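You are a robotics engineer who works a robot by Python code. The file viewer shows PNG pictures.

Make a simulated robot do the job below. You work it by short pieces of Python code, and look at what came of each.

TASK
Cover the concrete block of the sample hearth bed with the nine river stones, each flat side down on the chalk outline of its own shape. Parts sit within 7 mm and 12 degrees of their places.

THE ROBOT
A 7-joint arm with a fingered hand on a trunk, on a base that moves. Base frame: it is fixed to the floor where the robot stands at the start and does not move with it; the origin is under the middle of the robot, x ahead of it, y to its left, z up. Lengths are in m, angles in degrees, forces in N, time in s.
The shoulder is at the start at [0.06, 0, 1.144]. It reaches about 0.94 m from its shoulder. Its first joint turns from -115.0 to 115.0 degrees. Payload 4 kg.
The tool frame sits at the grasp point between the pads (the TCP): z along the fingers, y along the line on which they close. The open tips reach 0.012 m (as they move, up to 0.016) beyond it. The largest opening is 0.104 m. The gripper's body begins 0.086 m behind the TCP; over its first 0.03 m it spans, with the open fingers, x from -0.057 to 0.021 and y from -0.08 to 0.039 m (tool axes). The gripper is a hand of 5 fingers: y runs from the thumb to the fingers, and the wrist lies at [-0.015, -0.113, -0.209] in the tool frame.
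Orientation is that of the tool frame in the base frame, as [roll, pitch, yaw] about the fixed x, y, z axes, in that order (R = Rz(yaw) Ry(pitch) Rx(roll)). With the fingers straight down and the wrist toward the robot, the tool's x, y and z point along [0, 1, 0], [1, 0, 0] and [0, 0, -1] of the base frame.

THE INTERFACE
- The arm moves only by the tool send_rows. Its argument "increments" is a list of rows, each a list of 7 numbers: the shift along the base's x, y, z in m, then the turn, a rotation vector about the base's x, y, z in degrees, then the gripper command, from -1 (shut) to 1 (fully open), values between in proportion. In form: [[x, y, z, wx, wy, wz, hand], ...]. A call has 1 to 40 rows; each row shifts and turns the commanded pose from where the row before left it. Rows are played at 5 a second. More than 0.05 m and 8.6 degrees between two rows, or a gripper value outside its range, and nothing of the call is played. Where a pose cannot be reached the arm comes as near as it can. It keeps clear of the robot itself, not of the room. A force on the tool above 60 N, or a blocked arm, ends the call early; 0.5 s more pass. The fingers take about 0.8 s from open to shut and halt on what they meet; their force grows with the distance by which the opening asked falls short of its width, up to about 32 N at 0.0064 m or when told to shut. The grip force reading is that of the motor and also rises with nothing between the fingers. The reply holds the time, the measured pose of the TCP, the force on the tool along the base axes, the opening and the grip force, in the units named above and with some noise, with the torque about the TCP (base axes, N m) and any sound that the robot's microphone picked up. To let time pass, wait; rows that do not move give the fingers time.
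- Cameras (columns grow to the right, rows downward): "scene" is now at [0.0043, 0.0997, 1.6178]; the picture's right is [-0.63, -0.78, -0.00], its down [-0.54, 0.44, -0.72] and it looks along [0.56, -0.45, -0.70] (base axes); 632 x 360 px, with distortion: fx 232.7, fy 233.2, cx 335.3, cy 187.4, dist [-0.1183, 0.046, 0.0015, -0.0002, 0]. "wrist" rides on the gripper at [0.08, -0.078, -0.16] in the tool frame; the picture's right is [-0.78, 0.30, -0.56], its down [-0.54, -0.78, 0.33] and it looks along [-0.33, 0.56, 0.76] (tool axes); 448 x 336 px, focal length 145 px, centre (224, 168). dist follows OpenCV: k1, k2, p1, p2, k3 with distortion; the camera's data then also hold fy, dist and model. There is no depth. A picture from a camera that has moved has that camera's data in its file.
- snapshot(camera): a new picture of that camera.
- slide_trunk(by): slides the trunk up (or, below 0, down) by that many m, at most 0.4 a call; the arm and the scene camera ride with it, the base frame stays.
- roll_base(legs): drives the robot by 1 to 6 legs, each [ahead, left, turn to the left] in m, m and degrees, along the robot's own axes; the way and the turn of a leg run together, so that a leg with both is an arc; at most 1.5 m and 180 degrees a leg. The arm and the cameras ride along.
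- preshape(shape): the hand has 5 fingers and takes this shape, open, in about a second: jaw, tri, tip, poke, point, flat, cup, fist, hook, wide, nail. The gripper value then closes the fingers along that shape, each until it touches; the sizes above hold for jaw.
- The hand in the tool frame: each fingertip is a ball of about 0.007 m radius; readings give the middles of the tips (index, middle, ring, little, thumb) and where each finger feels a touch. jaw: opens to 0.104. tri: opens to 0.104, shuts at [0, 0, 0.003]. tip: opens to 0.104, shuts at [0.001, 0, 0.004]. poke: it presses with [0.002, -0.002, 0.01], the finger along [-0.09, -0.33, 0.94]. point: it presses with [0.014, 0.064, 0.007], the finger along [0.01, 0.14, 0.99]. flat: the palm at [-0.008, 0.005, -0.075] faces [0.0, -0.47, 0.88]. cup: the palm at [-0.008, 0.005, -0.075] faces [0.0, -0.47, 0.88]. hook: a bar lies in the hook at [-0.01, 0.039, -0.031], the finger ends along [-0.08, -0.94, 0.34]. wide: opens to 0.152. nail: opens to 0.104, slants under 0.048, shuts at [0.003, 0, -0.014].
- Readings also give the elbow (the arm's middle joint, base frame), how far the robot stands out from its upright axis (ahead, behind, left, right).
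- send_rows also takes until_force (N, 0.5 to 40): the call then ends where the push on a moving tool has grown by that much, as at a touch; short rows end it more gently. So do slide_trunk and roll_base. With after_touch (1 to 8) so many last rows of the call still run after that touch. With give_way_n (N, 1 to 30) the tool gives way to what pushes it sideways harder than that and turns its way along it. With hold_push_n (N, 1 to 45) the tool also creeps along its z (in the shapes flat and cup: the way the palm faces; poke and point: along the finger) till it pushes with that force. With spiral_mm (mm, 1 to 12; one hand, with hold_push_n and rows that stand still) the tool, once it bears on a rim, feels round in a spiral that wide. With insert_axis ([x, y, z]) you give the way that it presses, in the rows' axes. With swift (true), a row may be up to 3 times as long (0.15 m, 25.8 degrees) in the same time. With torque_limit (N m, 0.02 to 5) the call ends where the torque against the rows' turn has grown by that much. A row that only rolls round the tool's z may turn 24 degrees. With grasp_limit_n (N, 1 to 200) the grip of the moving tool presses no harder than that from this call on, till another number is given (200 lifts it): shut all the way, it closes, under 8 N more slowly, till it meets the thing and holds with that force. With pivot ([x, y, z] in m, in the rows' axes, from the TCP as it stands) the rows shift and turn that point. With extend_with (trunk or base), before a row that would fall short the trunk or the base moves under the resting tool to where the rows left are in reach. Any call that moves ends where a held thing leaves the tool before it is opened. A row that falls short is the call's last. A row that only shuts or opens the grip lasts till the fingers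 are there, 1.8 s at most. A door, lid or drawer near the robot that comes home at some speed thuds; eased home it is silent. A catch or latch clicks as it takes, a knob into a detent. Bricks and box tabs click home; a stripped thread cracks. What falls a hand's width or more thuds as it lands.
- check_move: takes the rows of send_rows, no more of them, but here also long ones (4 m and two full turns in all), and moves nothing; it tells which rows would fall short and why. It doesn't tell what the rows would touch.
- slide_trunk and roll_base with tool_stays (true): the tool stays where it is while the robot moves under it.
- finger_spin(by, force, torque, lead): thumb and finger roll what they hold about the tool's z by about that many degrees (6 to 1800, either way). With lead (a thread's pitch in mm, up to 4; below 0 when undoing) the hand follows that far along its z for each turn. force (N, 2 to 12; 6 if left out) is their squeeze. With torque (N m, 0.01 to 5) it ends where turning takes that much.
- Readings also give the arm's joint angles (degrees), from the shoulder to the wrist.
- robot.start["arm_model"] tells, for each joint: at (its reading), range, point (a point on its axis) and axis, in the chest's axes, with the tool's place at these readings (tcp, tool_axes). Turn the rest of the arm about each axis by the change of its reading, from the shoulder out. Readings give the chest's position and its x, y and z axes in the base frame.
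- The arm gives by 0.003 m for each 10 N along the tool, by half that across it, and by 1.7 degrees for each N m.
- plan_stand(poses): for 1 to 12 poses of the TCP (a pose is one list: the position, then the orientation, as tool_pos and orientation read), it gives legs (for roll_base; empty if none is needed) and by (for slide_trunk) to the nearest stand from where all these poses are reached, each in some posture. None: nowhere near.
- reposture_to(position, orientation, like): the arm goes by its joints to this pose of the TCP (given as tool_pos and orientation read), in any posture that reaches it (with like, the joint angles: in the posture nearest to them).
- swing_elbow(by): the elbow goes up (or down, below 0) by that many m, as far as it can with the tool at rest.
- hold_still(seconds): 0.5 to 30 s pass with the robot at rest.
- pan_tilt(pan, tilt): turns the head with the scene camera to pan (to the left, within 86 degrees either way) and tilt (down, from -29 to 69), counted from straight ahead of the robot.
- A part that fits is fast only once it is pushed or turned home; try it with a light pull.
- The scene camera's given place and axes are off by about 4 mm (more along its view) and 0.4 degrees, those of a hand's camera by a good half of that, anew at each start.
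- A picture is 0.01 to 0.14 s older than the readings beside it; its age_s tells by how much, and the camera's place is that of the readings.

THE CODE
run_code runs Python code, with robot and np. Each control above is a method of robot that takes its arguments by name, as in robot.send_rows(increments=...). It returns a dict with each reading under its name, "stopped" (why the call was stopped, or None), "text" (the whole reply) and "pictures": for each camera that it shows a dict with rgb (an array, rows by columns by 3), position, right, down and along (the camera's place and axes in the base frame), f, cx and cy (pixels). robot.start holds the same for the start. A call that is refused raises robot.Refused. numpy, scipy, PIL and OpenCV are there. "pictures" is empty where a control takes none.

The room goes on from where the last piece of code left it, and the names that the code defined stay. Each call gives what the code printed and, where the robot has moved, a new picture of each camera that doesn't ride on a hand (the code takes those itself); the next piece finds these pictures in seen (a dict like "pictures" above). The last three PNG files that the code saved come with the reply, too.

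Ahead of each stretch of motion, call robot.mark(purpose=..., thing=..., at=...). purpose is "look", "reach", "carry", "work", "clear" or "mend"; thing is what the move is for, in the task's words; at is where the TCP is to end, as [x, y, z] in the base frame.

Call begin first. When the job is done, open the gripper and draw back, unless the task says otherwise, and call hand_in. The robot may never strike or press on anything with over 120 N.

Request:
begin()

```text
The code runs in /workdir/runs/start0.
clock: 0.0
tool_pos: [0.0154, -0.4131, 1.1336]
orientation: [-180.0, 0.0, 90.0]
ft_force: [0.2, -0.3, 0.5]
wrist_torque: [0.04, 0.0, 0.01]
grip_width: 0.104
grasp_force: 0.0
shape: jaw
fingertips: [[0.0062, 0.0582, 0.0033], [-0.0112, 0.0589, 0.0044], [-0.0284, 0.0597, 0.0002], [-0.0433, 0.0566, -0.0186], [-0.0009, -0.0594, 0.0019]]
joint angles: [76.2, 28.0, -46.8, 89.4, 50.2, 95.1, -129.8]
elbow: [0.0991, -0.158, 1.4539]
trunk travel left (down, up): [-0.724, 0.266]
robot x, y, heading: [-0.0038, -0.0025, -0.0]
stands out: [0.276, 0.276, 0.276, 0.483]
chest position: [-0.0001, -0.0012, 1.1444]
chest axes: [[1.0, 0.0, 0.0002], [0.0, 1.0, 0.0008], [-0.0002, -0.0008, 1.0]]
head pan, tilt: [-38.7, 44.2]
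at 0 s; pictures: scene
```

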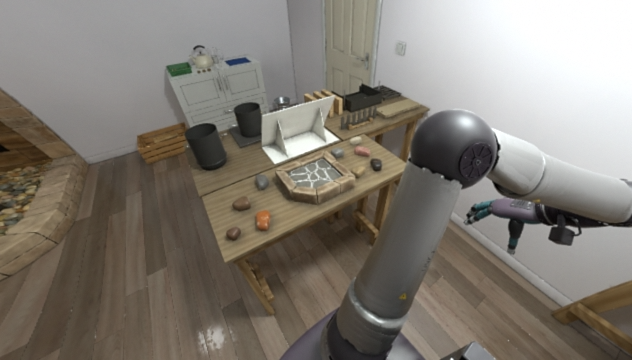

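```python
import numpy as np, cv2
from PIL import Image
s=robot.start
for k,v in s.items():
    if k not in('pictures','text'): print(k,v)
for c,p in s['pictures'].items():
    print(c,{k:(v if k!='rgb' else v.shape) for k,v in p.items()})
im=s['pictures']['scene']['rgb']
Image.fromarray(im[80:280,180:440]).resize((1300,1000),Image.BICUBIC).save('a.png')
r=robot.snapshot(camera='wrist')
print(r.keys())
for c,p in r['pictures'].items():
    print(c,{k:(v if k!='rgb' else v.shape) for k,v in p.items()})
    Image.fromarray(p['rgb']).resize((896,672),Image.BICUBIC).save('w.png')
```

```text
stopped None
clock 0.0
tool_pos [0.0154, -0.4131, 1.1336]
orientation [-180.0, 0.0, 90.0]
ft_force [0.2, -0.3, 0.5]
wrist_torque [0.04, 0.0, 0.01]
grip_width 0.104
grasp_force 0.0
shape jaw
fingertips [[0.0062, 0.0582, 0.0033], [-0.0112, 0.0589, 0.0044], [-0.0284, 0.0597, 0.0002], [-0.0433, 0.0566, -0.0186], [-0.0009, -0.0594, 0.0019]]
joint angles [76.2, 28.0, -46.8, 89.4, 50.2, 95.1, -129.8]
elbow [0.0991, -0.158, 1.4539]
trunk travel left (down, up) [-0.724, 0.266]
robot x, y, heading [-0.0038, -0.0025, -0.0]
stands out [0.276, 0.276, 0.276, 0.483]
chest position [-0.0001, -0.0012, 1.1444]
chest axes [[1.0, 0.0, 0.0002], [0.0, 1.0, 0.0008], [-0.0002, -0.0008, 1.0]]
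head pan, tilt [-38.7, 44.2]
arm_model {'at': [76.16, 27.96, -46.85, 89.39, 50.23, 95.13, -129.79], 'range': [[-112.0, 112.0], [-18.0, 155.0], [-147.0, 147.0], [2.0, 152.0], [-164.0, 164.0], [-115.0, 115.0], [-172.0, 172.0]], 'point': [[0.0602, 0.0008, -0.0999], [0.0602, 0.0009, 0.0001], [0.072, -0.0468, 0.0929], [0.0995, -0.1582, 0.3094], [0.0365, -0.244, 0.2746], [-0.0974, -0.4263, 0.2006], [-0.0553, -0.4264, 0.1447]], 'axis': [[-0.0002, -0.0008, -1.0], [0.971, 0.2392, -0.0003], [0.1123, -0.4546, 0.8836], [0.8182, -0.4623, -0.3418], [-0.5627, -0.7661, -0.3106], [0.6143, -0.6389, 0.463], [0.6013, -0.0009, -0.799]], 'slides': [False, False, False, False, False, False, False], 'tcp': [0.0159, -0.4116, -0.0087], 'tool_axes': [[-0.0005, 1.0, -0.0015], [1.0, 0.0005, -0.0006], [-0.0006, -0.0015, -1.0]]}
scene {'position': array([0.0043, 0.0997, 1.6178]), 'right': array([-6.254e-01, -7.803e-01, -7.000e-04]), 'down': array([-0.5442,  0.4368, -0.7163]), 'along': array([ 0.5592, -0.4475, -0.6978]), 'f': 232.7, 'cx': 335.3, 'cy': 187.4, 'fy': 233.2, 'dist': array([-0.1183,  0.046 ,  0.0015, -0.0002,  0.    ]), 'model': 'radial', 'age_s': 0.039, 'rgb': (360, 632, 3)}
wrist {'position': array([-0.0635, -0.3345,  1.2959]), 'right': array([ 0.2953, -0.7771,  0.5559]), 'down': array([-0.7777, -0.5334, -0.3325]), 'along': array([ 0.5549, -0.3341, -0.7618]), 'f': 144.8, 'cx': 224.0, 'cy': 168.0, 'age_s': 0.036, 'rgb': (336, 448, 3)}
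dict_keys(['stopped', 'text', 'taken', 'pictures'])
wrist {'position': array([-0.0635, -0.3345,  1.2959]), 'right': array([ 0.2953, -0.7771,  0.5559]), 'down': array([-0.7777, -0.5334, -0.3325]), 'along': array([ 0.5549, -0.3341, -0.7618]), 'f': 144.8, 'cx': 224.0, 'cy': 168.0, 'age_s': 0.036, 'rgb': (336, 448, 3)}
at 0 s; pictures: a.png, w.png
```

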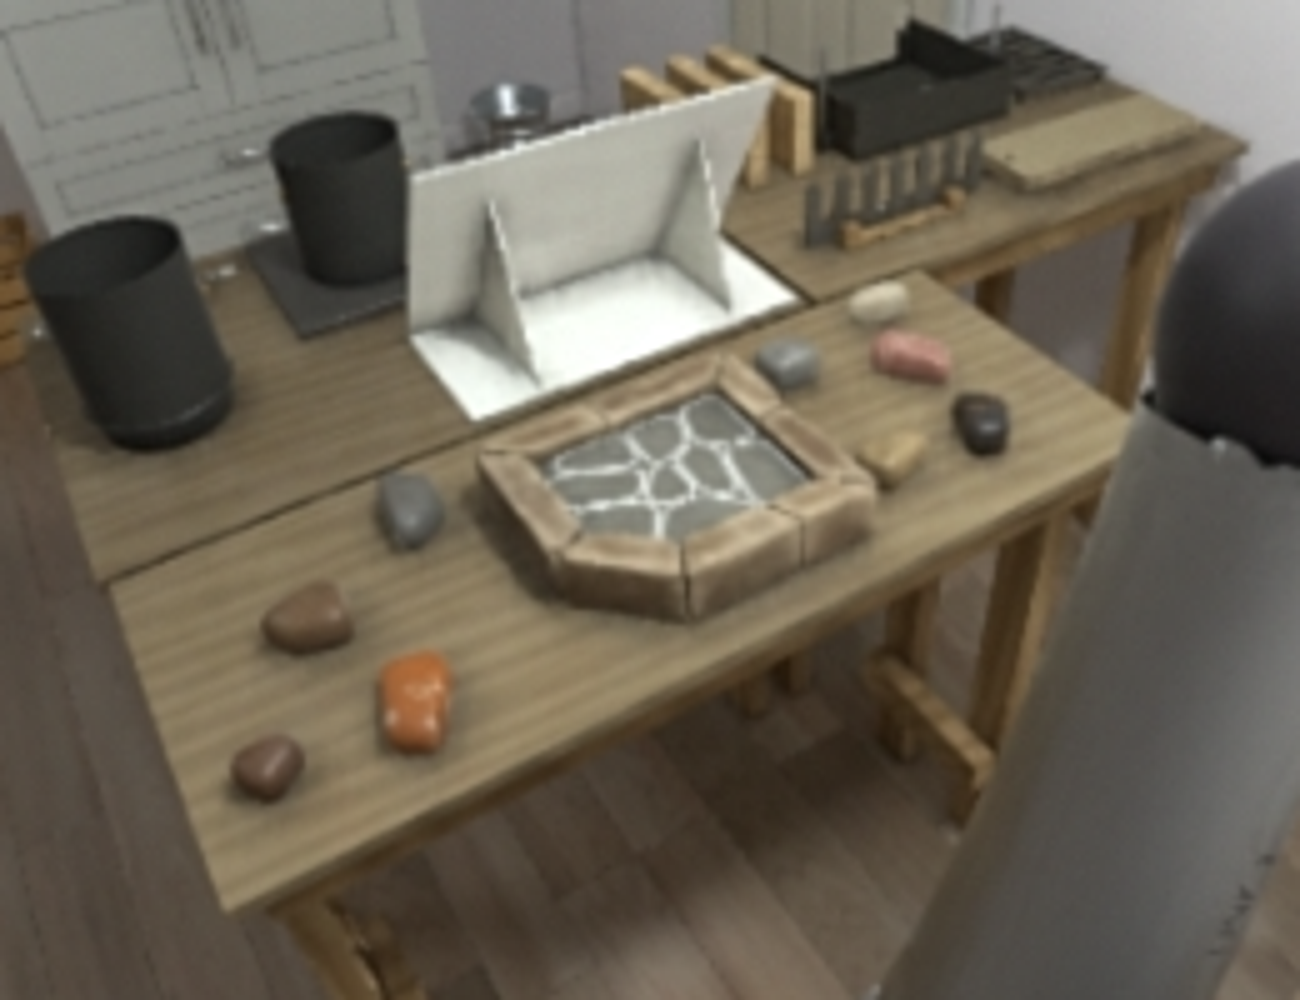

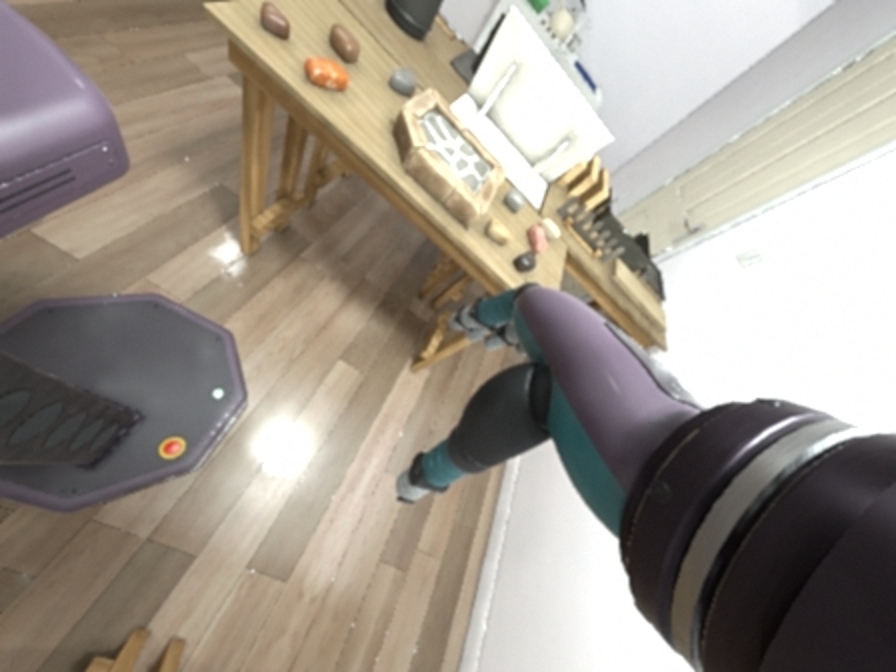

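```python
from scipy.spatial.transform import Rotation as Rot
def Kd(p):
    K=np.array([[p['f'],0,p['cx']],[0,p.get('fy',p['f']),p['cy']],[0,0,1.]])
    return K,np.array(p.get('dist',np.zeros(5)),float)
def Rc(p):
    M=np.array([p['right'],p['down'],p['along']],float).T
    U,_,V=np.linalg.svd(M); return U@V
def rays(p,uv):
    K,d=Kd(p); uv=np.array(uv,float).reshape(-1,1,2)
    n=cv2.undistortPointsIter(uv,K,d,None,None,(3,50,1e-9)).reshape(-1,2)
    v=np.c_[n,np.ones(len(n))]@Rc(p).T
    return v/np.linalg.norm(v,axis=1,keepdims=True)
def onz(p,uv,z):
    v=rays(p,uv); o=np.array(p['position']); t=(z-o[2])/v[:,2]
    return o+v*t[:,None]
def proj(p,X):
    K,d=Kd(p); X=np.array(X,float).reshape(-1,3)
    c=(X-np.array(p['position']))@Rc(p)
    x=c[:,0]/c[:,2]; y=c[:,1]/c[:,2]; r2=x*x+y*y
    k=1+d[0]*r2+d[1]*r2**2+d[4]*r2**3
    xd=x*k+2*d[2]*x*y+d[3]*(r2+2*x*x); yd=y*k+d[2]*(r2+2*y*y)+2*d[3]*x*y
    return np.c_[K[0,0]*xd+K[0,2],K[1,1]*yd+K[1,2]]
def tri(obs):
    A=np.zeros((3,3));b=np.zeros(3);L=[]
    for p,uv in obs:
        v=rays(p,uv)[0];M=np.eye(3)-np.outer(v,v);A+=M;b+=M@p['position'];L.append((M,p['position']))
    X=np.linalg.solve(A,b)
    return X,[float(np.linalg.norm(M@(X-o))) for M,o in L]
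S0=s['pictures']['scene'];W0=r['pictures']['wrist']
def sp(x,y): return ((x+.5)/5-.5+180,(y+.5)/5-.5+80)
def wp(x,y): return ((x+.5)/2-.5,(y+.5)/2-.5)
for n,a,b in [('corner',(225,908),(205,4)),('maroon',(268,767),(275,21)),('orange',(415,700),(326,73)),('brown',(309,618),(344,42)),('grey',(410,510),(403,82)),('tan',(890,458),(498,232)),('black',(981,422),(525,262)),('pink',(911,357),(538,238)),('cream',(879,303),(551,229)),('grey2',(788,364),(514,200))]:
    X,e=tri([(S0,sp(*a)),(W0,wp(*b))]);print(n,X.round(3),np.round(e,4))
for z in (.76,.78,.8):
  print(z,onz(S0,[sp(225,908),sp(105,583),sp(915,270),sp(1135,420)],z).round(3))
print(onz(S0,[sp(660,470)],.85))
print(onz(S0,[(275,312),(263,293),(362,245),(375,240),(556,320),(632,352)],0.0))
```

```text
corner [0.58  0.166 0.841] [0.0007 0.0007]
maroon [0.666 0.091 0.858] [0.0012 0.0012]
orange [ 0.652 -0.033  0.859] [0.0001 0.0001]
brown [0.789 0.002 0.866] [0.0005 0.0005]
grey [ 0.868 -0.133  0.86 ] [0.0007 0.0007]
tan [ 0.633 -0.548  0.863] [0.0034 0.0034]
black [ 0.615 -0.661  0.863] [0.002 0.002]
pink [ 0.738 -0.678  0.872] [0.0046 0.0046]
cream [ 0.842 -0.725  0.871] [0.0042 0.0042]
grey2 [ 0.814 -0.563  0.868] [0.002 0.002]
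0.76 [[ 0.639  0.173  0.76 ]
 [ 1.086  0.145  0.76 ]
 [ 0.993 -0.936  0.76 ]
 [ 0.584 -0.911  0.76 ]]
0.78 [[ 0.624  0.171  0.78 ]
 [ 1.06   0.144  0.78 ]
 [ 0.969 -0.912  0.78 ]
 [ 0.57  -0.887  0.78 ]]
0.8 [[ 0.609  0.17   0.8  ]
 [ 1.035  0.143  0.8  ]
 [ 0.946 -0.888  0.8  ]
 [ 0.557 -0.864  0.8  ]]
[[ 0.77214168 -0.36178156  0.85      ]]
[[ 6.33912880e-01  1.05916235e-01  0.00000000e+00]
 [ 7.96778268e-01  1.10420924e-01  0.00000000e+00]
 [ 6.53253743e-01 -6.92645288e-01  0.00000000e+00]
 [ 6.20399174e-01 -8.07132375e-01  0.00000000e+00]
 [-5.85199477e-01 -1.29470173e+00 -2.22044605e-16]
 [-8.70229552e-01 -1.43842776e+00  0.00000000e+00]]
at 0 s; pictures: none, as the robot has not moved
```

```python
robot.mark(purpose='reach',thing='river stones and hearth bed',at=[0.255,-0.73,1.134])
r=robot.roll_base(legs=[[0.24,-0.32,0]]);print(r['text'])
r=robot.pan_tilt(pan=-14,tilt=57);print(r['text'])
def snap(cam,n=6):
    ps=[robot.snapshot(camera=cam)['pictures'][cam] for i in range(n)]
    p=dict(ps[-1]);p['rgbf']=np.mean([q['rgb'].astype(float) for q in ps],0);p['rgb']=np.clip(p['rgbf']+.5,0,255).astype(np.uint8)
    for k in('position','right','down','along'):p[k]=np.mean([q[k] for q in ps],0)
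    return p
S1=snap('scene');W1=snap('wrist')
print({k:v for k,v in S1.items() if 'rgb' not in k})
Image.fromarray(S1['rgb']).resize((1580,900),Image.BICUBIC).save('a.png')
Image.fromarray(W1['rgb']).resize((896,672),Image.BICUBIC).save('w.png')
```

```text
clock: 2.8
tool_pos: [0.2553, -0.7389, 1.1342]
orientation: [-180.0, -0.1, 90.0]
ft_force: [0.5, 0.2, -0.3]
wrist_torque: [0.0, 0.0, 0.0]
grip_width: 0.104
grasp_force: 0.1
shape: jaw
fingertips: [[0.0062, 0.0582, 0.0033], [-0.0112, 0.0589, 0.0044], [-0.0284, 0.0597, 0.0002], [-0.0433, 0.0566, -0.0186], [-0.0009, -0.0594, 0.0019]]
joint angles: [76.2, 28.0, -46.8, 89.4, 50.2, 95.2, -129.7]
elbow: [0.339, -0.4855, 1.4522]
trunk travel left (down, up): [-0.724, 0.266]
robot x, y, heading: [0.2421, -0.3257, 0.1]
stands out: [0.276, 0.276, 0.276, 0.483]
chest position: [0.2388, -0.3259, 1.1445]
chest axes: [[1.0, -0.0001, 0.0001], [0.0001, 1.0, 0.0009], [-0.0001, -0.0009, 1.0]]
head pan, tilt: [-38.7, 44.2]
clock: 4.1
tool_pos: [0.2554, -0.7389, 1.1344]
orientation: [-180.0, 0.0, 90.0]
ft_force: [-0.5, 0.7, 0.3]
wrist_torque: [0.01, -0.02, 0.0]
grip_width: 0.104
grasp_force: 0.0
shape: jaw
fingertips: [[0.0062, 0.0582, 0.0033], [-0.0112, 0.0589, 0.0044], [-0.0284, 0.0597, 0.0002], [-0.0433, 0.0566, -0.0186], [-0.0009, -0.0594, 0.0019]]
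joint angles: [76.2, 28.0, -46.8, 89.4, 50.2, 95.2, -129.7]
elbow: [0.3395, -0.486, 1.4543]
trunk travel left (down, up): [-0.724, 0.266]
robot x, y, heading: [0.2424, -0.326, 0.1]
stands out: [0.276, 0.276, 0.276, 0.483]
chest position: [0.2389, -0.326, 1.1445]
chest axes: [[1.0, -0.0001, 0.0002], [0.0001, 1.0, 0.0008], [-0.0002, -0.0008, 1.0]]
head pan, tilt: [-14.0, 57.1]
{'position': array([ 0.2476, -0.1912,  1.6006]), 'right': array([-2.425e-01, -9.701e-01, -8.000e-04]), 'down': array([-0.814 ,  0.2039, -0.5439]), 'along': array([ 0.5278, -0.1313, -0.8392]), 'f': 232.7, 'cx': 335.3, 'cy': 187.4, 'fy': 233.2, 'dist': array([-0.1183,  0.046 ,  0.0015, -0.0002,  0.    ]), 'model': 'radial', 'age_s': 0.035}
at 4 s; pictures: scene, a.png, w.png
```

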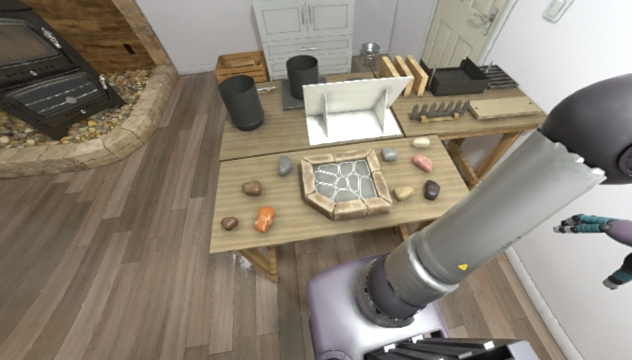

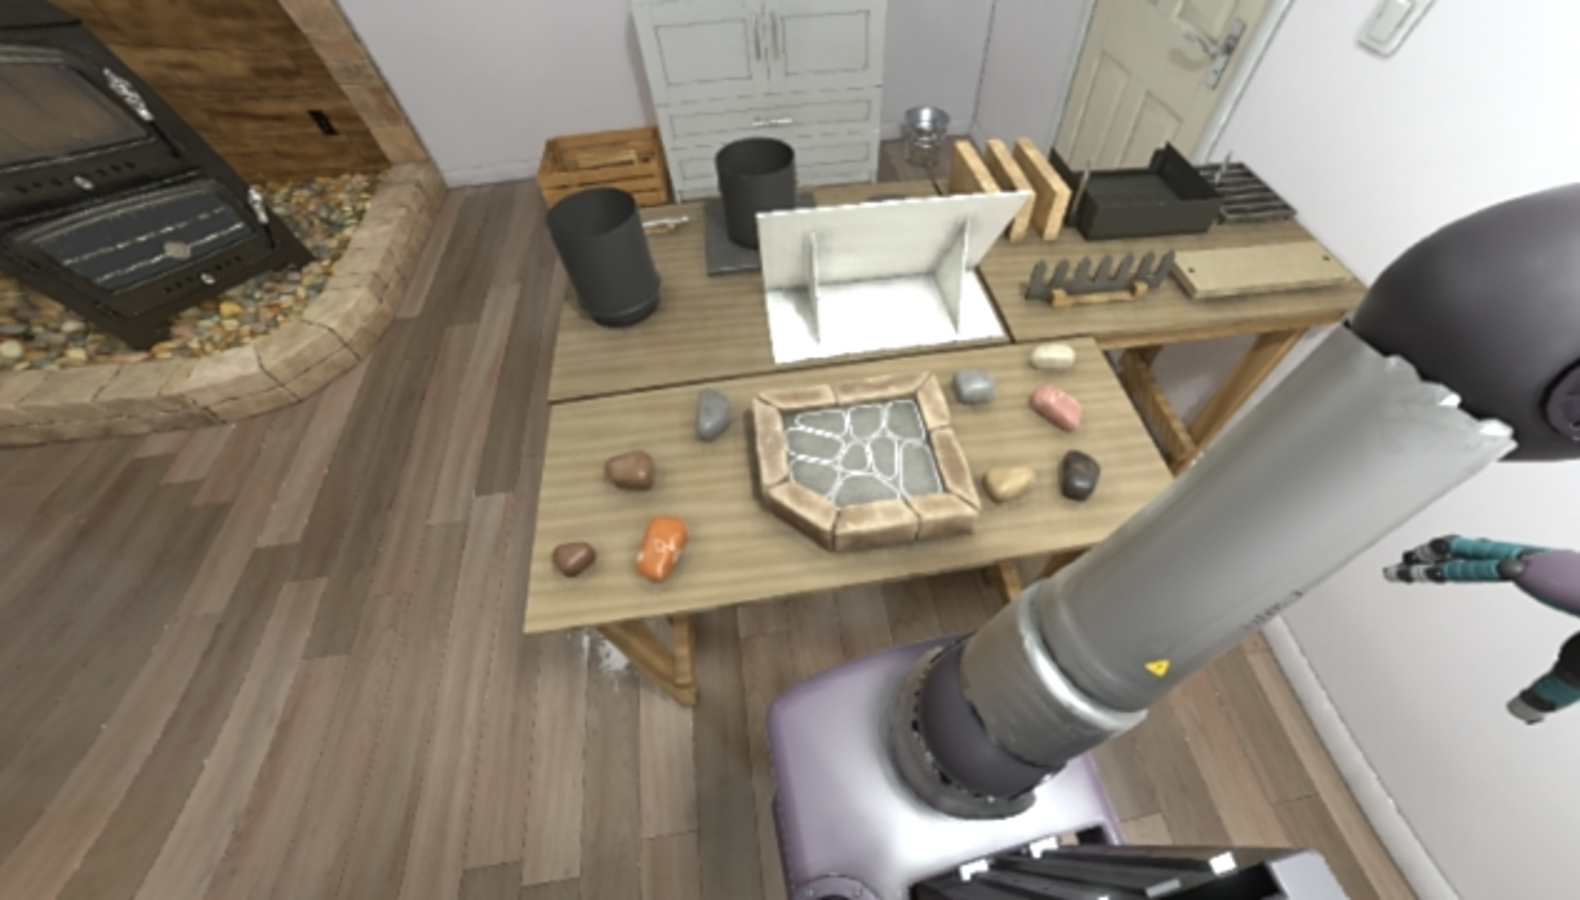

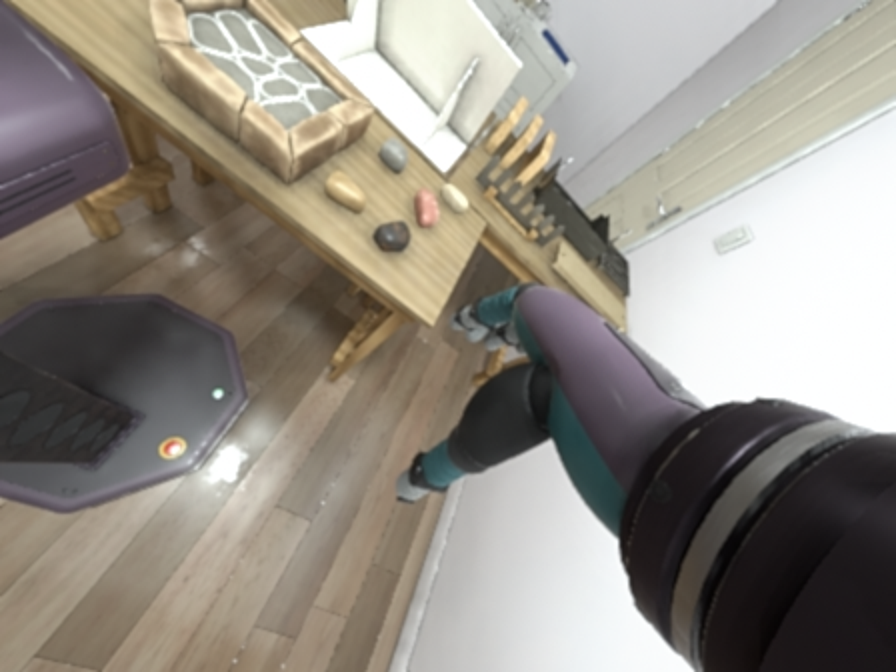

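```python
from PIL import ImageDraw
def ortho(p,z,x0,x1,y0,y1,res=0.001,grid=0.05):
    # rows: x decreasing ; cols: y decreasing
    xs=np.arange(x1,x0,-res);ys=np.arange(y1,y0,-res)
    X,Y=np.meshgrid(xs,ys,indexing='ij')
    P=np.c_[X.ravel(),Y.ravel(),np.full(X.size,z)]
    uv=proj(p,P).astype(np.float32)
    uv[((P-p['position'])@p['along'])<0.02]=-10
    im=cv2.remap(p.get('rgbf',p['rgb']).astype(np.float32),uv[:,0].reshape(X.shape),uv[:,1].reshape(X.shape),cv2.INTER_CUBIC)
    im=np.clip(im,0,255).astype(np.uint8)
    if grid:
        im=np.ascontiguousarray(im)
        for x in np.arange(np.ceil(x0/grid)*grid,x1,grid):
            rr=int(round((x1-x)/res));cv2.line(im,(0,rr),(12,rr),(255,255,0));cv2.putText(im,'%.2f'%x,(14,rr+4),0,.4,(255,255,0))
            for y in np.arange(np.ceil(y0/grid)*grid,y1,grid):
                cc=int(round((y1-y)/res));cv2.circle(im,(cc,rr),1,(0,255,255),-1)
        for y in np.arange(np.ceil(y0/grid)*grid,y1,grid):
            cc=int(round((y1-y)/res));cv2.line(im,(cc,0),(cc,12),(255,255,0));cv2.putText(im,'%.2f'%y,(cc-18,24),0,.4,(255,255,0))
    return im
def sv(im,n): Image.fromarray(im).save(n)
def s1(x,y): return ((x+.5)/2.5-.5,(y+.5)/2.5-.5)
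for n,a,b,c in [('corner',(225,908),(525,632),None),('bedFR',(875,490),(978,512),(290,133)),('bedBR',(722,355),(931,373),(370,106)),('bedBL',(478,452),(752,394),None),('bedF1',(685,548),(836,515),None),('ctr',(668,484),(854,457),(266,71))]:
    o=[(S0,sp(*a)),(S1,s1(*b))]+([(W1,wp(*c))] if c else [])
    X,e=tri(o);print(n,X.round(4),np.round(e,4))
sv(ortho(S1,0.855,0.5,0.98,-0.85,0.2,0.0007),'a.png')
sv(np.hstack([ortho(p,0.885,0.55,0.92,-0.55,-0.15,0.0007) for p in (S0,S1,W1)]),'b.png')
Image.fromarray(S1['rgb'][130:245,210:450]).resize((1680,805),Image.LANCZOS).save('c.png')
```

```text
corner [0.5703 0.1649 0.8513] [0.0009 0.0009]
bedFR [ 0.5645 -0.4579  0.9305] [0.0124 0.0046 0.0162]
bedBR [ 0.8219 -0.4819  0.9121] [0.0027 0.003  0.001 ]
bedBL [ 0.844  -0.2033  0.9127] [0.0028 0.0028]
bedF1 [ 0.6039 -0.2767  0.9227] [0.0014 0.0014]
ctr [ 0.7157 -0.3335  0.887 ] [0.0018 0.0047 0.0053]
at 4 s; pictures: a.png, b.png, c.png
```

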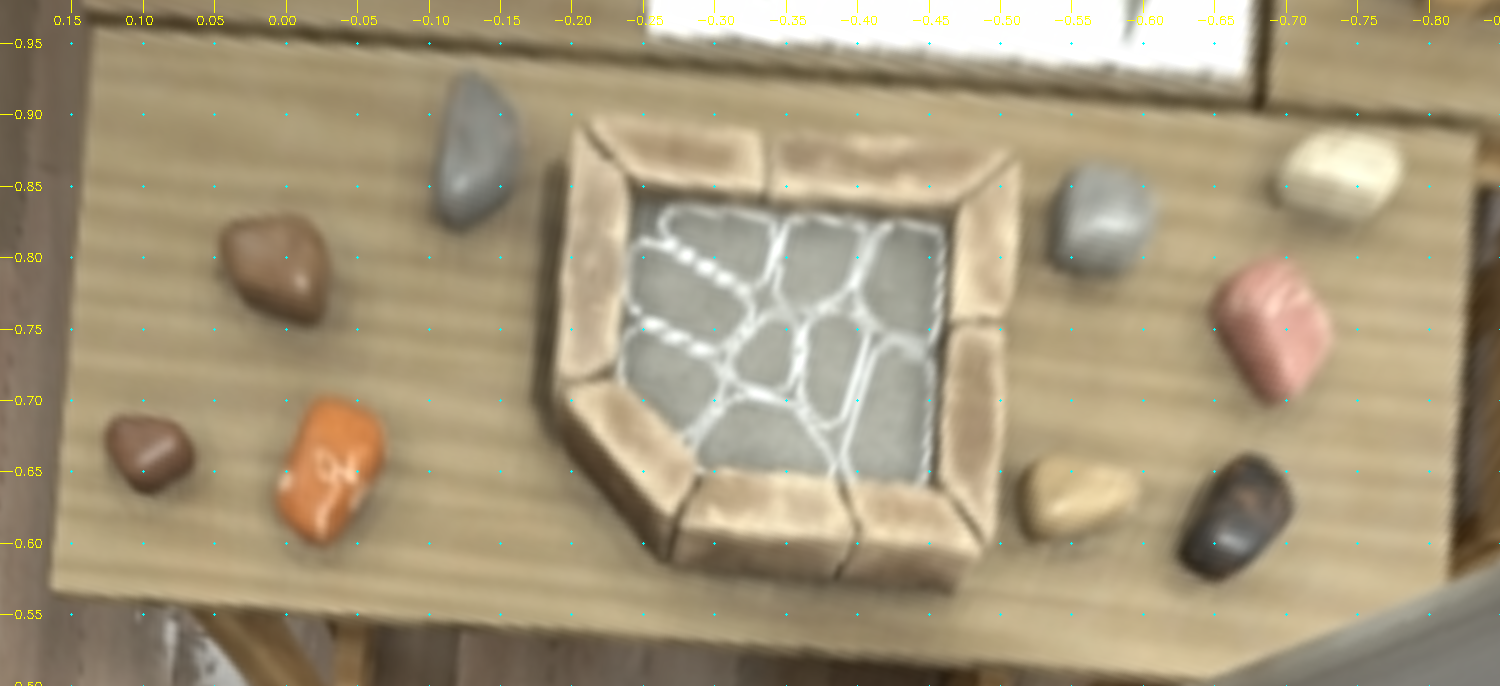

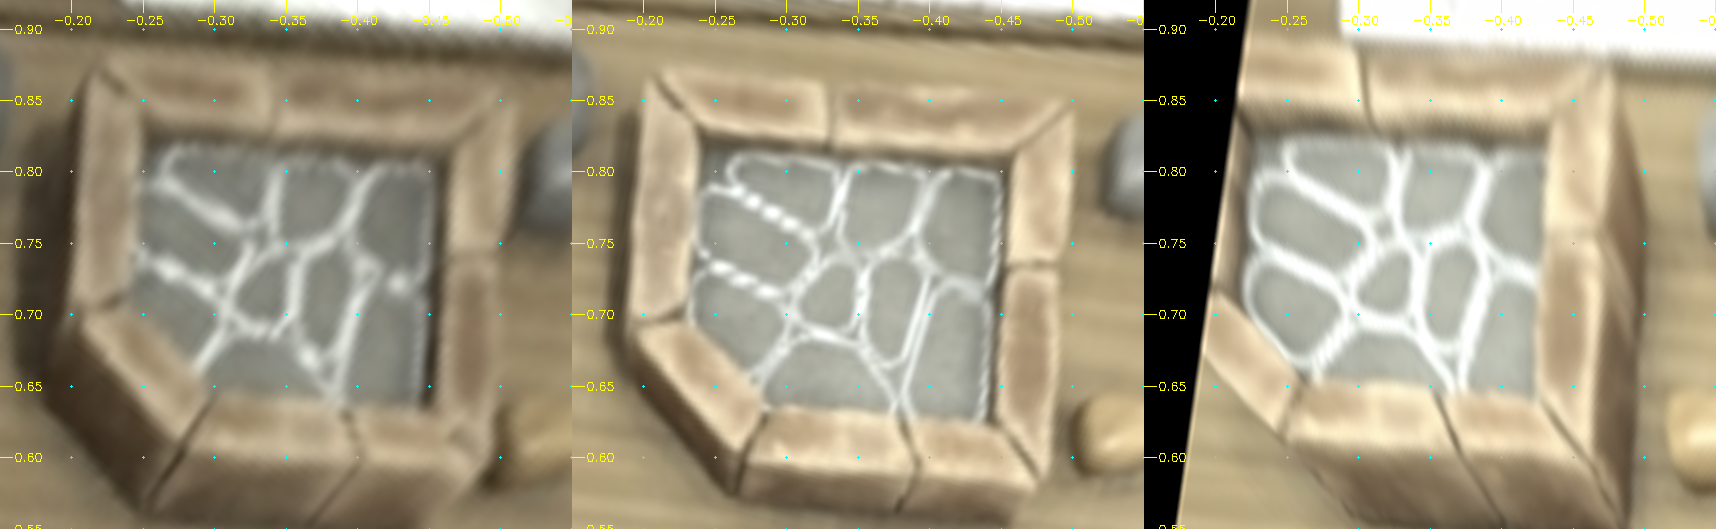

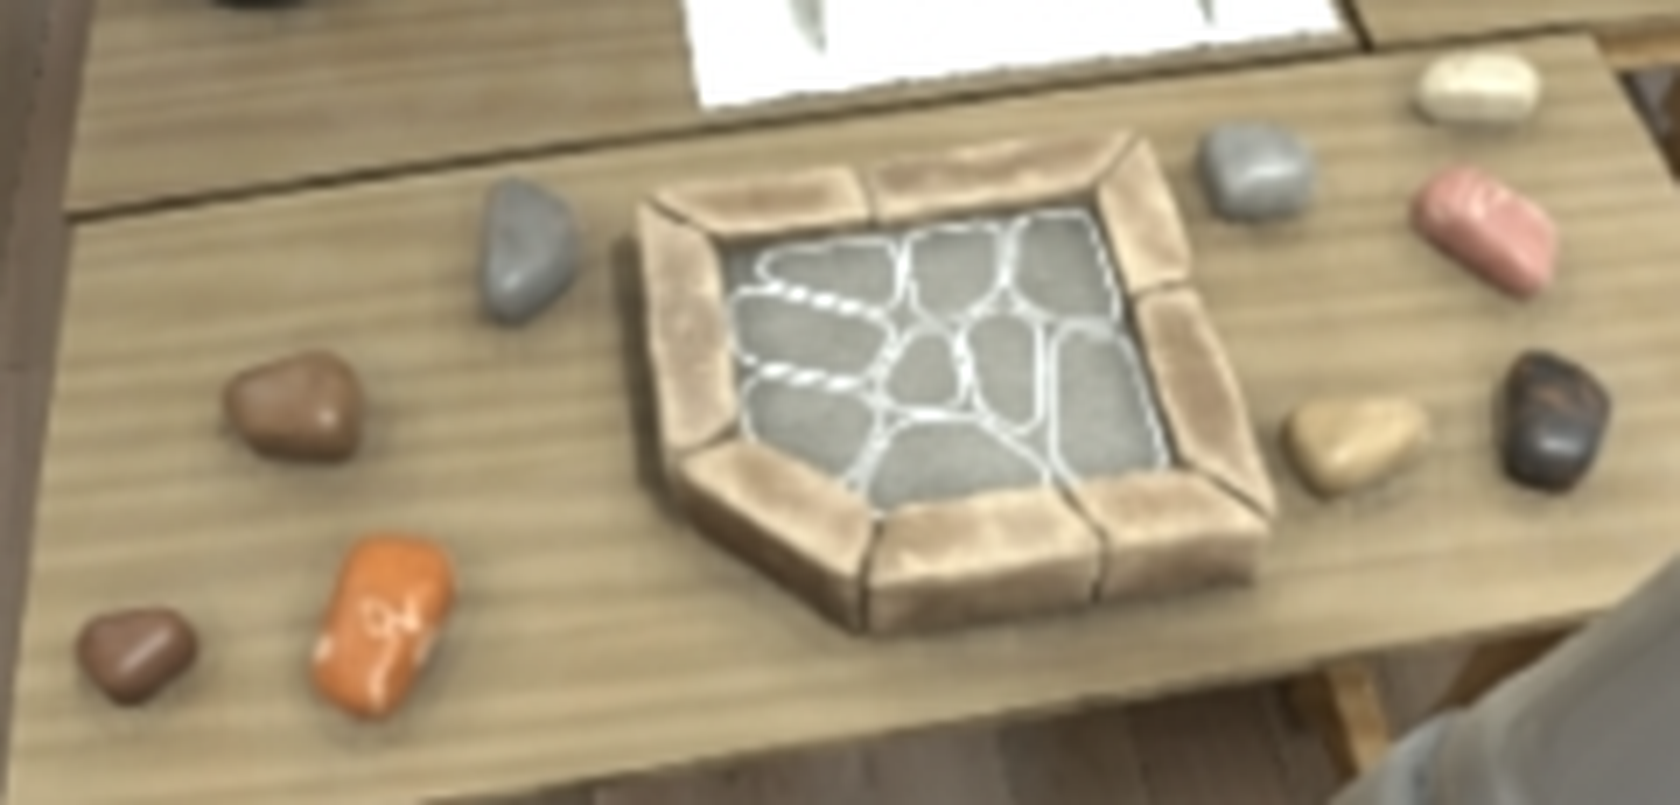

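```python
from scipy.optimize import least_squares
last=r
def Rt(yaw,tilt=None):
    R=Rot.from_euler('xyz',[180,0,yaw],degrees=True)
    return R
def cur(rr=None):
    rr=rr or last
    return np.array(rr['tool_pos']),Rot.from_euler('xyz',rr['orientation'],degrees=True)
# wrist cam in tool frame
p0,R0=cur(r)
CAMT=R0.inv().apply(W1['position']-p0);CAMR=R0.inv().as_matrix()@Rc(W1)
print(CAMT,CAMR)
def vcam(pos,R):
    M=R.as_matrix()@CAMR
    return dict(position=np.array(pos)+R.apply(CAMT),right=M[:,0],down=M[:,1],along=M[:,2],f=144.8,cx=224.,cy=168.)
ST={'maroon':(0.662,0.095),'orange':(0.652,-0.031),'brown':(0.79,0.004),'grey':(0.87,-0.133),'tan':(0.632,-0.553),'black':(0.617,-0.664),'pink':(0.745,-0.688),'cream':(0.85,-0.735),'grey2':(0.82,-0.57)}
ims=[]
for pos in [(0.62,-0.76,1.0),(0.74,-0.74,0.98),(0.74,-0.58,0.98),(0.76,-0.42,0.98),(0.76,-0.22,0.98),(0.74,-0.06,0.98)]:
    c=vcam(pos,Rt(90));im=W1['rgb'].copy()//2
    for n,(x,y) in ST.items():
        u=proj(c,[x,y,.86])[0]
        if (np.array([x,y,.86])-c['position'])@c['along']>0.02: cv2.circle(im,tuple(int(t) for t in u),12,(255,255,0));cv2.putText(im,n,tuple(int(t) for t in u),0,.4,(255,255,255))
    B=np.array([[.81,-.24,.9],[.8,-.45,.9],[.61,-.43,.9],[.62,-.28,.9],[.69,-.23,.9]])
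    if ((B-c['position'])@c['along']).min()>0.02: cv2.polylines(im,[proj(c,B).astype(np.int32)],True,(0,255,0))
    ims.append(im)
sv(np.vstack([np.hstack(ims[:3]),np.hstack(ims[3:])]),'a.png')
c=robot.check_move(increments=[[0.485,0,-0.154,0,0,0,1],[0.02,0.32,0,0,0,0,1],[-0.02,0.36,0,0,0,0,1]]);print(c)
```

```text
[ 0.0789 -0.0778 -0.1598] [[-0.77630817 -0.53510128 -0.333185  ]
 [ 0.29648173 -0.77640903  0.55613631]
 [-0.55627709  0.3329499   0.76138043]]
{'stopped': None, 'text': 'every row is in reach\nfingertips at the last pose, as now bent (base frame): [[0.798, -0.052, 0.978], [0.799, -0.069, 0.977], [0.799, -0.086, 0.981], [0.797, -0.101, 1.0], [0.681, -0.058, 0.979]]', 'every row is in reach': '', 'fingertips at the last pose, as now bent (base frame)': [[0.798, -0.052, 0.978], [0.799, -0.069, 0.977], [0.799, -0.086, 0.981], [0.797, -0.101, 1.0], [0.681, -0.058, 0.979]], 'pictures': {}}
at 4 s; pictures: scene, a.png
```

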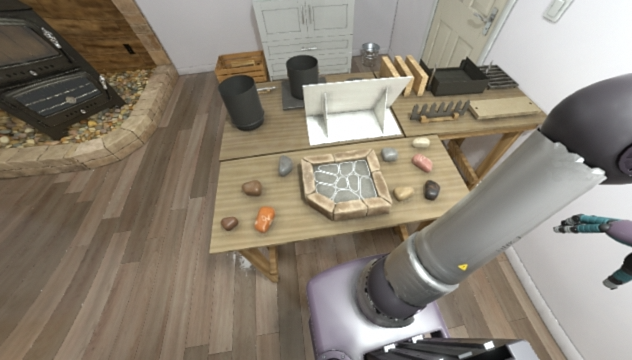

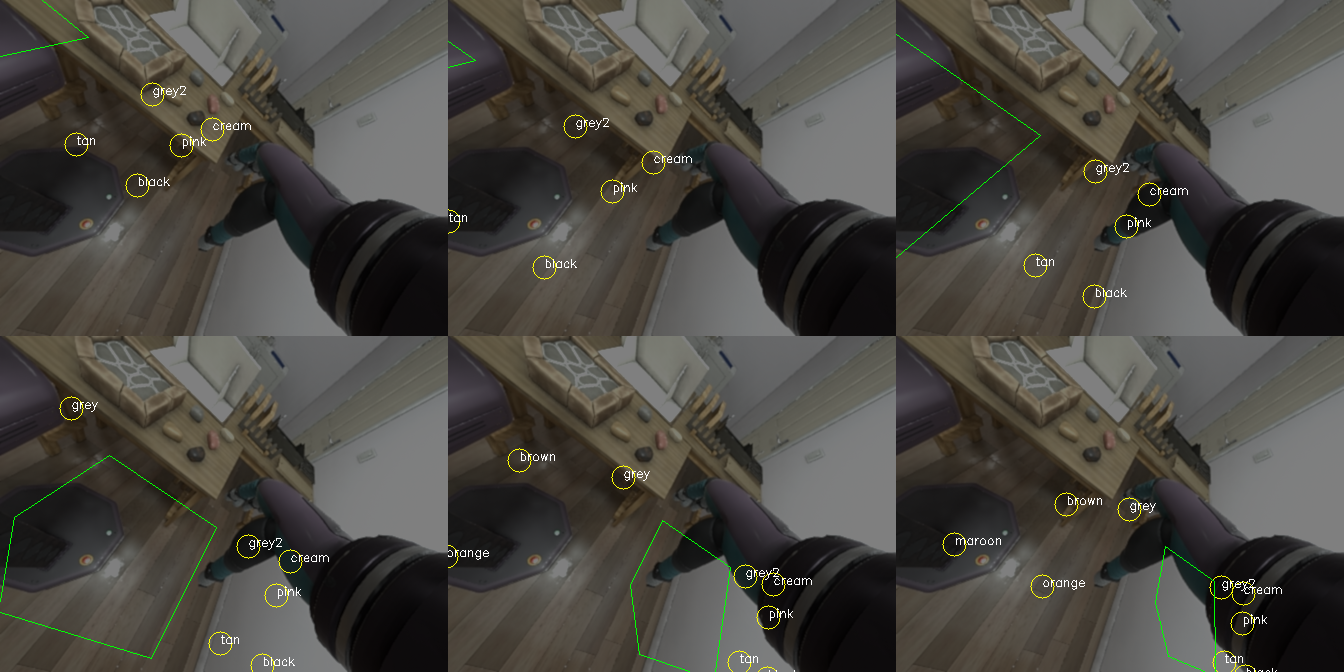

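```python
from scipy.interpolate import CubicSpline, PchipInterpolator
LOG=[]
def mkrows(wps,g0,vmax=0.042,wmax=7.5,start=None,ease=True):
    """wps: list of (pos,Rot or None,grip or None); piecewise linear path with eased speed"""
    p,R=start or cur()
    P=[np.array(p)];RR=[R];G=[g0]
    for w in wps:
        P.append(np.array(w[0],float));RR.append(w[1] if w[1] is not None else RR[-1]);G.append(w[2] if len(w)>2 and w[2] is not None else G[-1])
    c=[0]
    for i in range(1,len(P)):
        c.append(c[-1]+max(np.linalg.norm(P[i]-P[i-1])/vmax,np.degrees((RR[i]*RR[i-1].inv()).magnitude())/wmax,1e-3))
    T=c[-1]
    if ease:
        n=int(np.ceil(T+1.4)); w=np.ones(n)
        if n>=4: w[0]=w[-1]=0.45;w[1]=min(w[1],.85);w[-2]=.85
        elif n==3: w[0]=w[-1]=.6
    else:
        n=max(1,int(np.ceil(T)));w=np.ones(n)
    ts=np.r_[0,np.cumsum(w)]/w.sum()*T
    def at(t):
        i=min(max(np.searchsorted(c,t,side='right')-1,0),len(P)-2);a=(t-c[i])/(c[i+1]-c[i])
        return P[i]+a*(P[i+1]-P[i]),Rot.from_rotvec(a*(RR[i+1]*RR[i].inv()).as_rotvec())*RR[i],G[i]+a*(G[i+1]-G[i])
    rows=[];a=at(0)
    for t in ts[1:]:
        b=at(t);rows.append([*map(float,b[0]-a[0]),*map(float,np.degrees((b[1]*a[1].inv()).as_rotvec())),float(np.clip(b[2],-1,1))]);a=b
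    return rows
GRIP=1.0
def brief(rr):
    print('t',rr.get('clock'),'pos',rr['tool_pos'],'ori',rr['orientation'],'F',rr['ft_force'],'w',rr['grip_width'],'gf',rr['grasp_force'],'q',rr['joint angles'],'stop',rr['stopped'])
    known=set(s.keys())|{'text','pictures'}
    for k in rr:
        if k not in known: print('   ',k,rr[k])
def send(rows,**kw):
    global last,GRIP
    last=robot.send_rows(increments=rows,**kw);GRIP=rows[-1][6];LOG.append({k:v for k,v in last.items() if k!='pictures'});brief(last);return last
def go(wps,vmax=0.042,wmax=7.5,ease=True,**kw):
    return send(mkrows(wps,GRIP,vmax,wmax,ease=ease),**kw)
V={}
def wsnap(name,n=5):
    p=snap('wrist',n);p['tool']=cur();p['tips']=np.array(last['fingertips']);V[name]=p;return p
robot.mark(purpose='look',thing='river stones and chalk outlines',at=[0.76,-0.43,0.985])
go([((0.55,-0.75,0.985),Rt(90))]);wsnap('a')
go([((0.73,-0.72,0.975),Rt(90))]);wsnap('b')
go([((0.75,-0.58,0.98),Rt(90))]);wsnap('c')
go([((0.76,-0.42,0.985),Rt(90))]);wsnap('d')
def big(p,k=2): return cv2.resize(p['rgb'],None,fx=k,fy=k,interpolation=cv2.INTER_CUBIC)
sv(np.vstack([np.hstack([big(V['a']),big(V['b'])]),np.hstack([big(V['c']),big(V['d'])])]),'a.png')
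print(last['text'])
```

```text
t 7.4 pos [0.5499, -0.75, 0.9848] ori [-180.0, 0.0, 90.0] F [-0.3, 1.1, 0.2] w 0.104 gf 0.1 q [49.3, 39.1, -31.8, 97.3, 69.0, 60.7, -117.2] stop None
    joints allow a turn about the tool's z of [70.0, -140.0]
t 9.0 pos [0.7307, -0.7217, 0.9744] ori [-179.9, -0.1, 89.9] F [0.4, 0.0, 0.9] w 0.1037 gf 0.2 q [33.6, 46.7, -28.1, 84.4, 71.2, 50.4, -97.7] stop None
    joints allow a turn about the tool's z of [190.0, -100.0]
t 11.2 pos [0.7487, -0.5767, 0.9804] ori [-180.0, 0.0, 89.9] F [-0.2, 0.2, 0.1] w 0.1037 gf 0.1 q [19.2, 34.1, -24.6, 104.1, 75.1, 35.6, -97.6] stop None
    joints allow a turn about the tool's z of [220.0, -170.0]
t 12.9 pos [0.7619, -0.4185, 0.984] ori [-179.9, 0.1, 89.9] F [-0.1, 0.8, 0.1] w 0.1037 gf 0.1 q [1.7, 24.8, -18.2, 116.8, 80.8, 17.2, -90.6] stop None
    joints allow a turn about the tool's z of [20.0, -200.0]
clock: 12.9
tool_pos: [0.7619, -0.4185, 0.984]
orientation: [-179.9, 0.1, 89.9]
ft_force: [-0.1, 0.8, 0.1]
wrist_torque: [-0.01, 0.02, -0.03]
grip_width: 0.1037
grasp_force: 0.1
shape: jaw
fingertips: [[0.0062, 0.0582, 0.0033], [-0.0112, 0.0589, 0.0044], [-0.0284, 0.0597, 0.0002], [-0.0433, 0.0566, -0.0186], [-0.0009, -0.0594, 0.0019]]
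joint angles: [1.7, 24.8, -18.2, 116.8, 80.8, 17.2, -90.6]
elbow: [0.4462, -0.3284, 1.4618]
joints allow a turn about the tool's z of: [20.0, -200.0]
trunk travel left (down, up): [-0.724, 0.266]
robot x, y, heading: [0.2423, -0.3259, 0.1]
stands out: [0.598, 0.276, 0.276, 0.276]
chest position: [0.2407, -0.3249, 1.1453]
chest axes: [[1.0, -0.0001, -0.0013], [0.0001, 1.0, -0.0004], [0.0013, 0.0004, 1.0]]
head pan, tilt: [-14.0, 57.1]
at 13 s; pictures: scene, a.png
```

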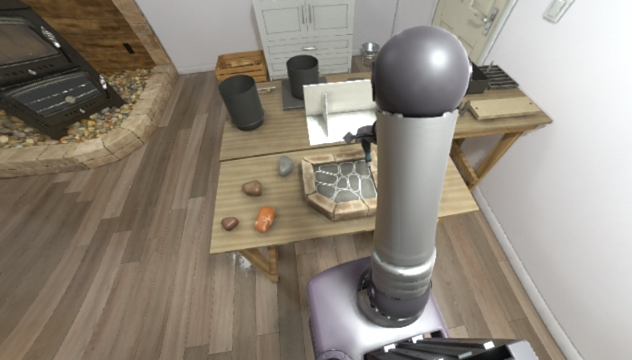

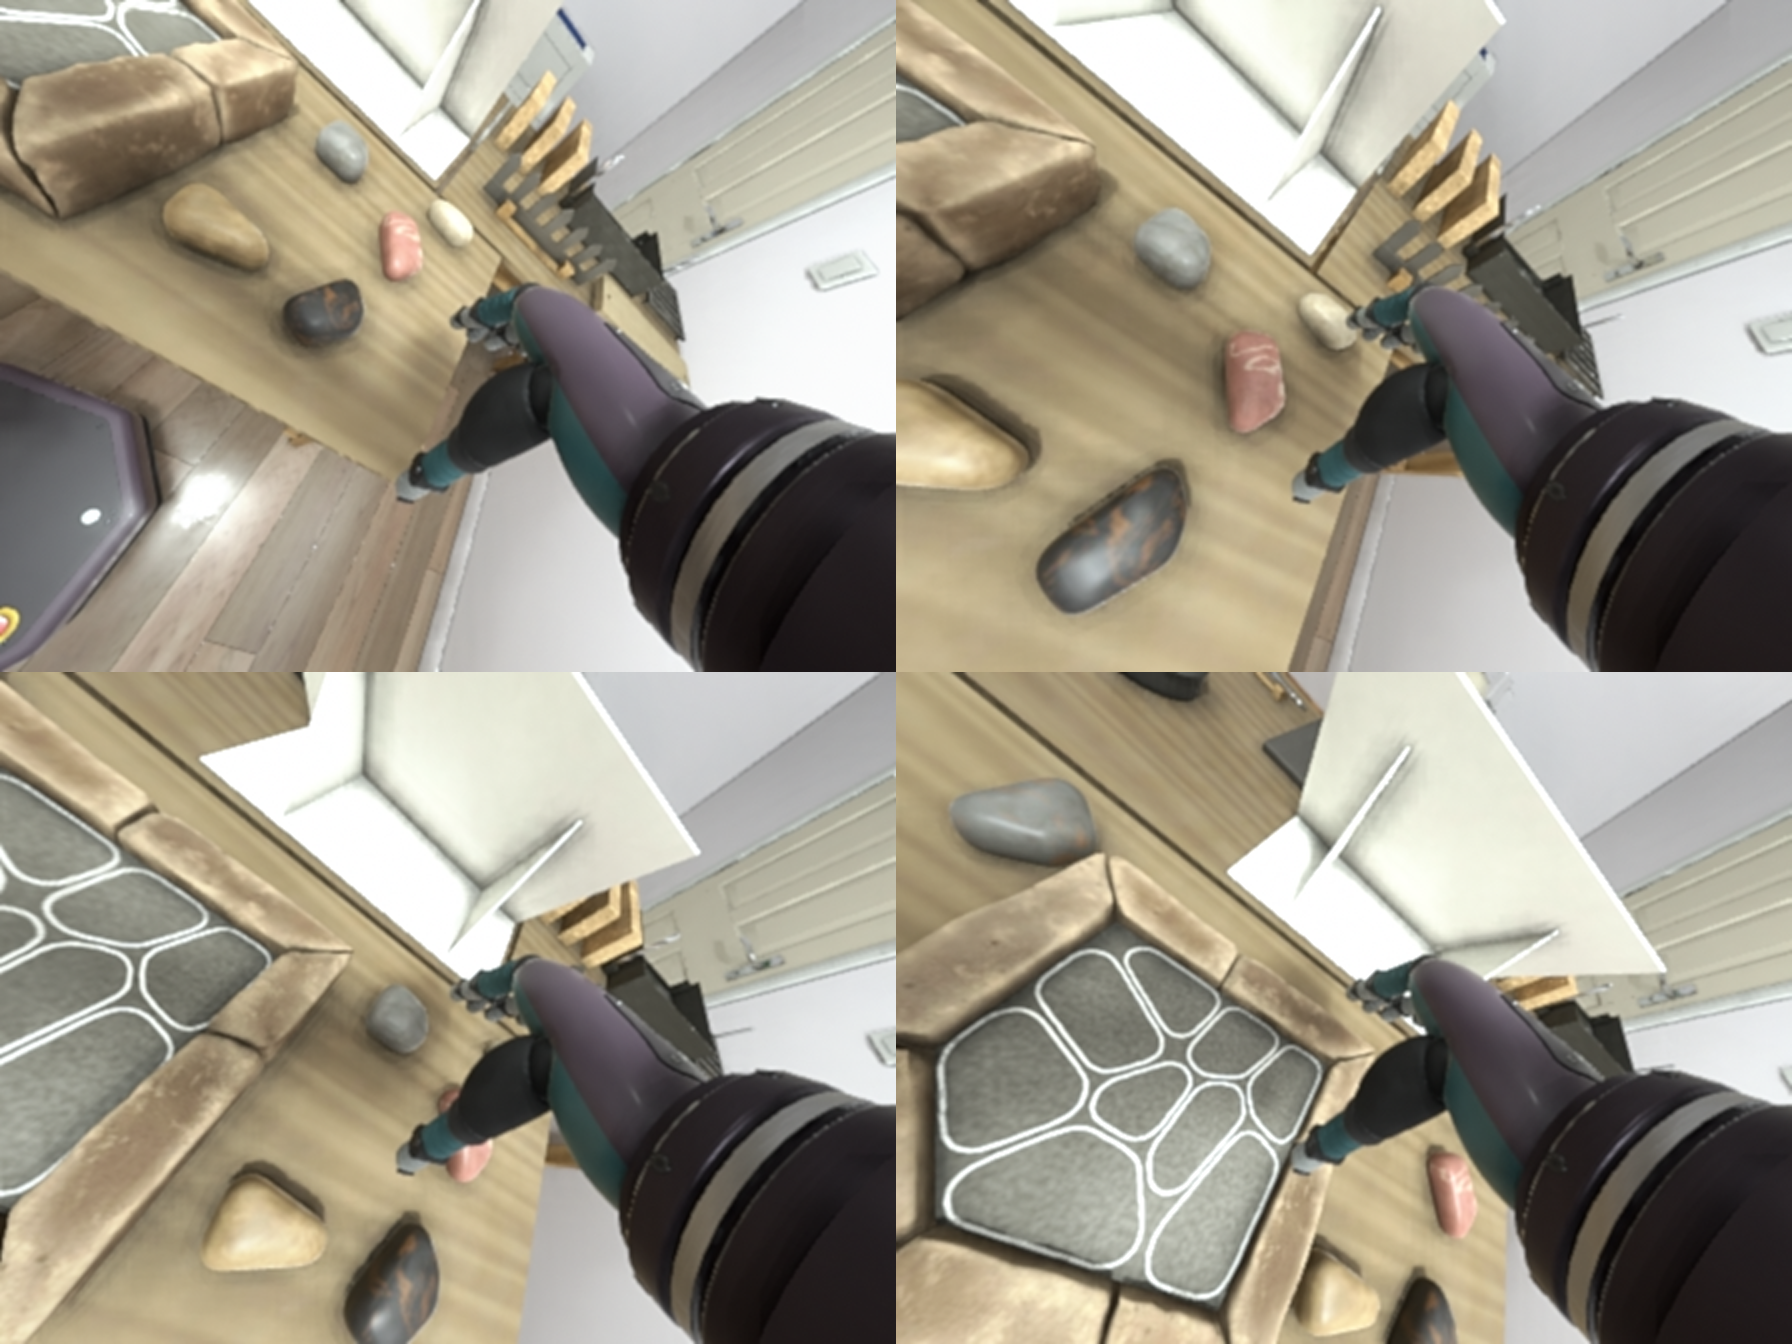

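```python
def gray(im): return im.astype(np.float32).mean(2)
def hp(g,s=5): return cv2.GaussianBlur(g,(0,0),1.0)-cv2.GaussianBlur(g,(0,0),s)
for z in np.arange(0.885,0.916,0.003):
    a=hp(gray(ortho(V['c'],z,0.69,0.79,-0.42,-0.35,0.0005,0)),8);b=hp(gray(ortho(V['d'],z,0.69,0.79,-0.42,-0.35,0.0005,0)),8)
    print(round(z,3),np.corrcoef(a.ravel(),b.ravel())[0,1].round(3),np.round(cv2.phaseCorrelate(a,b,cv2.createHanningWindow(a.shape[::-1],cv2.CV_32F))[0],1))
sv(np.hstack([ortho(p,0.90,0.57,0.85,-0.49,-0.19,0.0005) for p in (V['c'],V['d'],S1)]),'a.png')
sv(np.hstack([ortho(V[k],0.86,0.54,0.92,-0.80,-0.48,0.0007) for k in 'abcd']),'b.png')
for k in 'abcd':
    p=V[k];t,R=p['tool'];print(R.inv().apply(p['position']-t).round(4),np.degrees(Rot.from_matrix((R.inv().as_matrix()@Rc(p))@CAMR.T).as_rotvec()).round(2))
```

```text
0.885 -0.123 [21.7 -0.2]
0.888 -0.078 [17.7 -0.2]
0.891 -0.049 [13.7 -0.4]
0.894 -0.114 [ 9.2 -0.5]
0.897 0.072 [ 5.3 -0.7]
0.9 0.661 [ 1.7 -1.8]
0.903 0.588 [-1.7 -1.9]
0.906 0.018 [-6.  -2.1]
0.909 -0.069 [-10.   -2.2]
0.912 -0.039 [-13.9  -3.3]
0.915 -0.031 [-17.9  -2.6]
[ 0.0793 -0.0785 -0.1601] [0.05 0.02 0.11]
[ 0.0816 -0.0784 -0.16  ] [ 0.09 -0.   -0.03]
[ 0.08   -0.0777 -0.1589] [ 0.08  0.   -0.04]
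[ 0.0791 -0.0788 -0.1603] [-0.04  0.02 -0.13]
at 13 s; pictures: a.png, b.png
```

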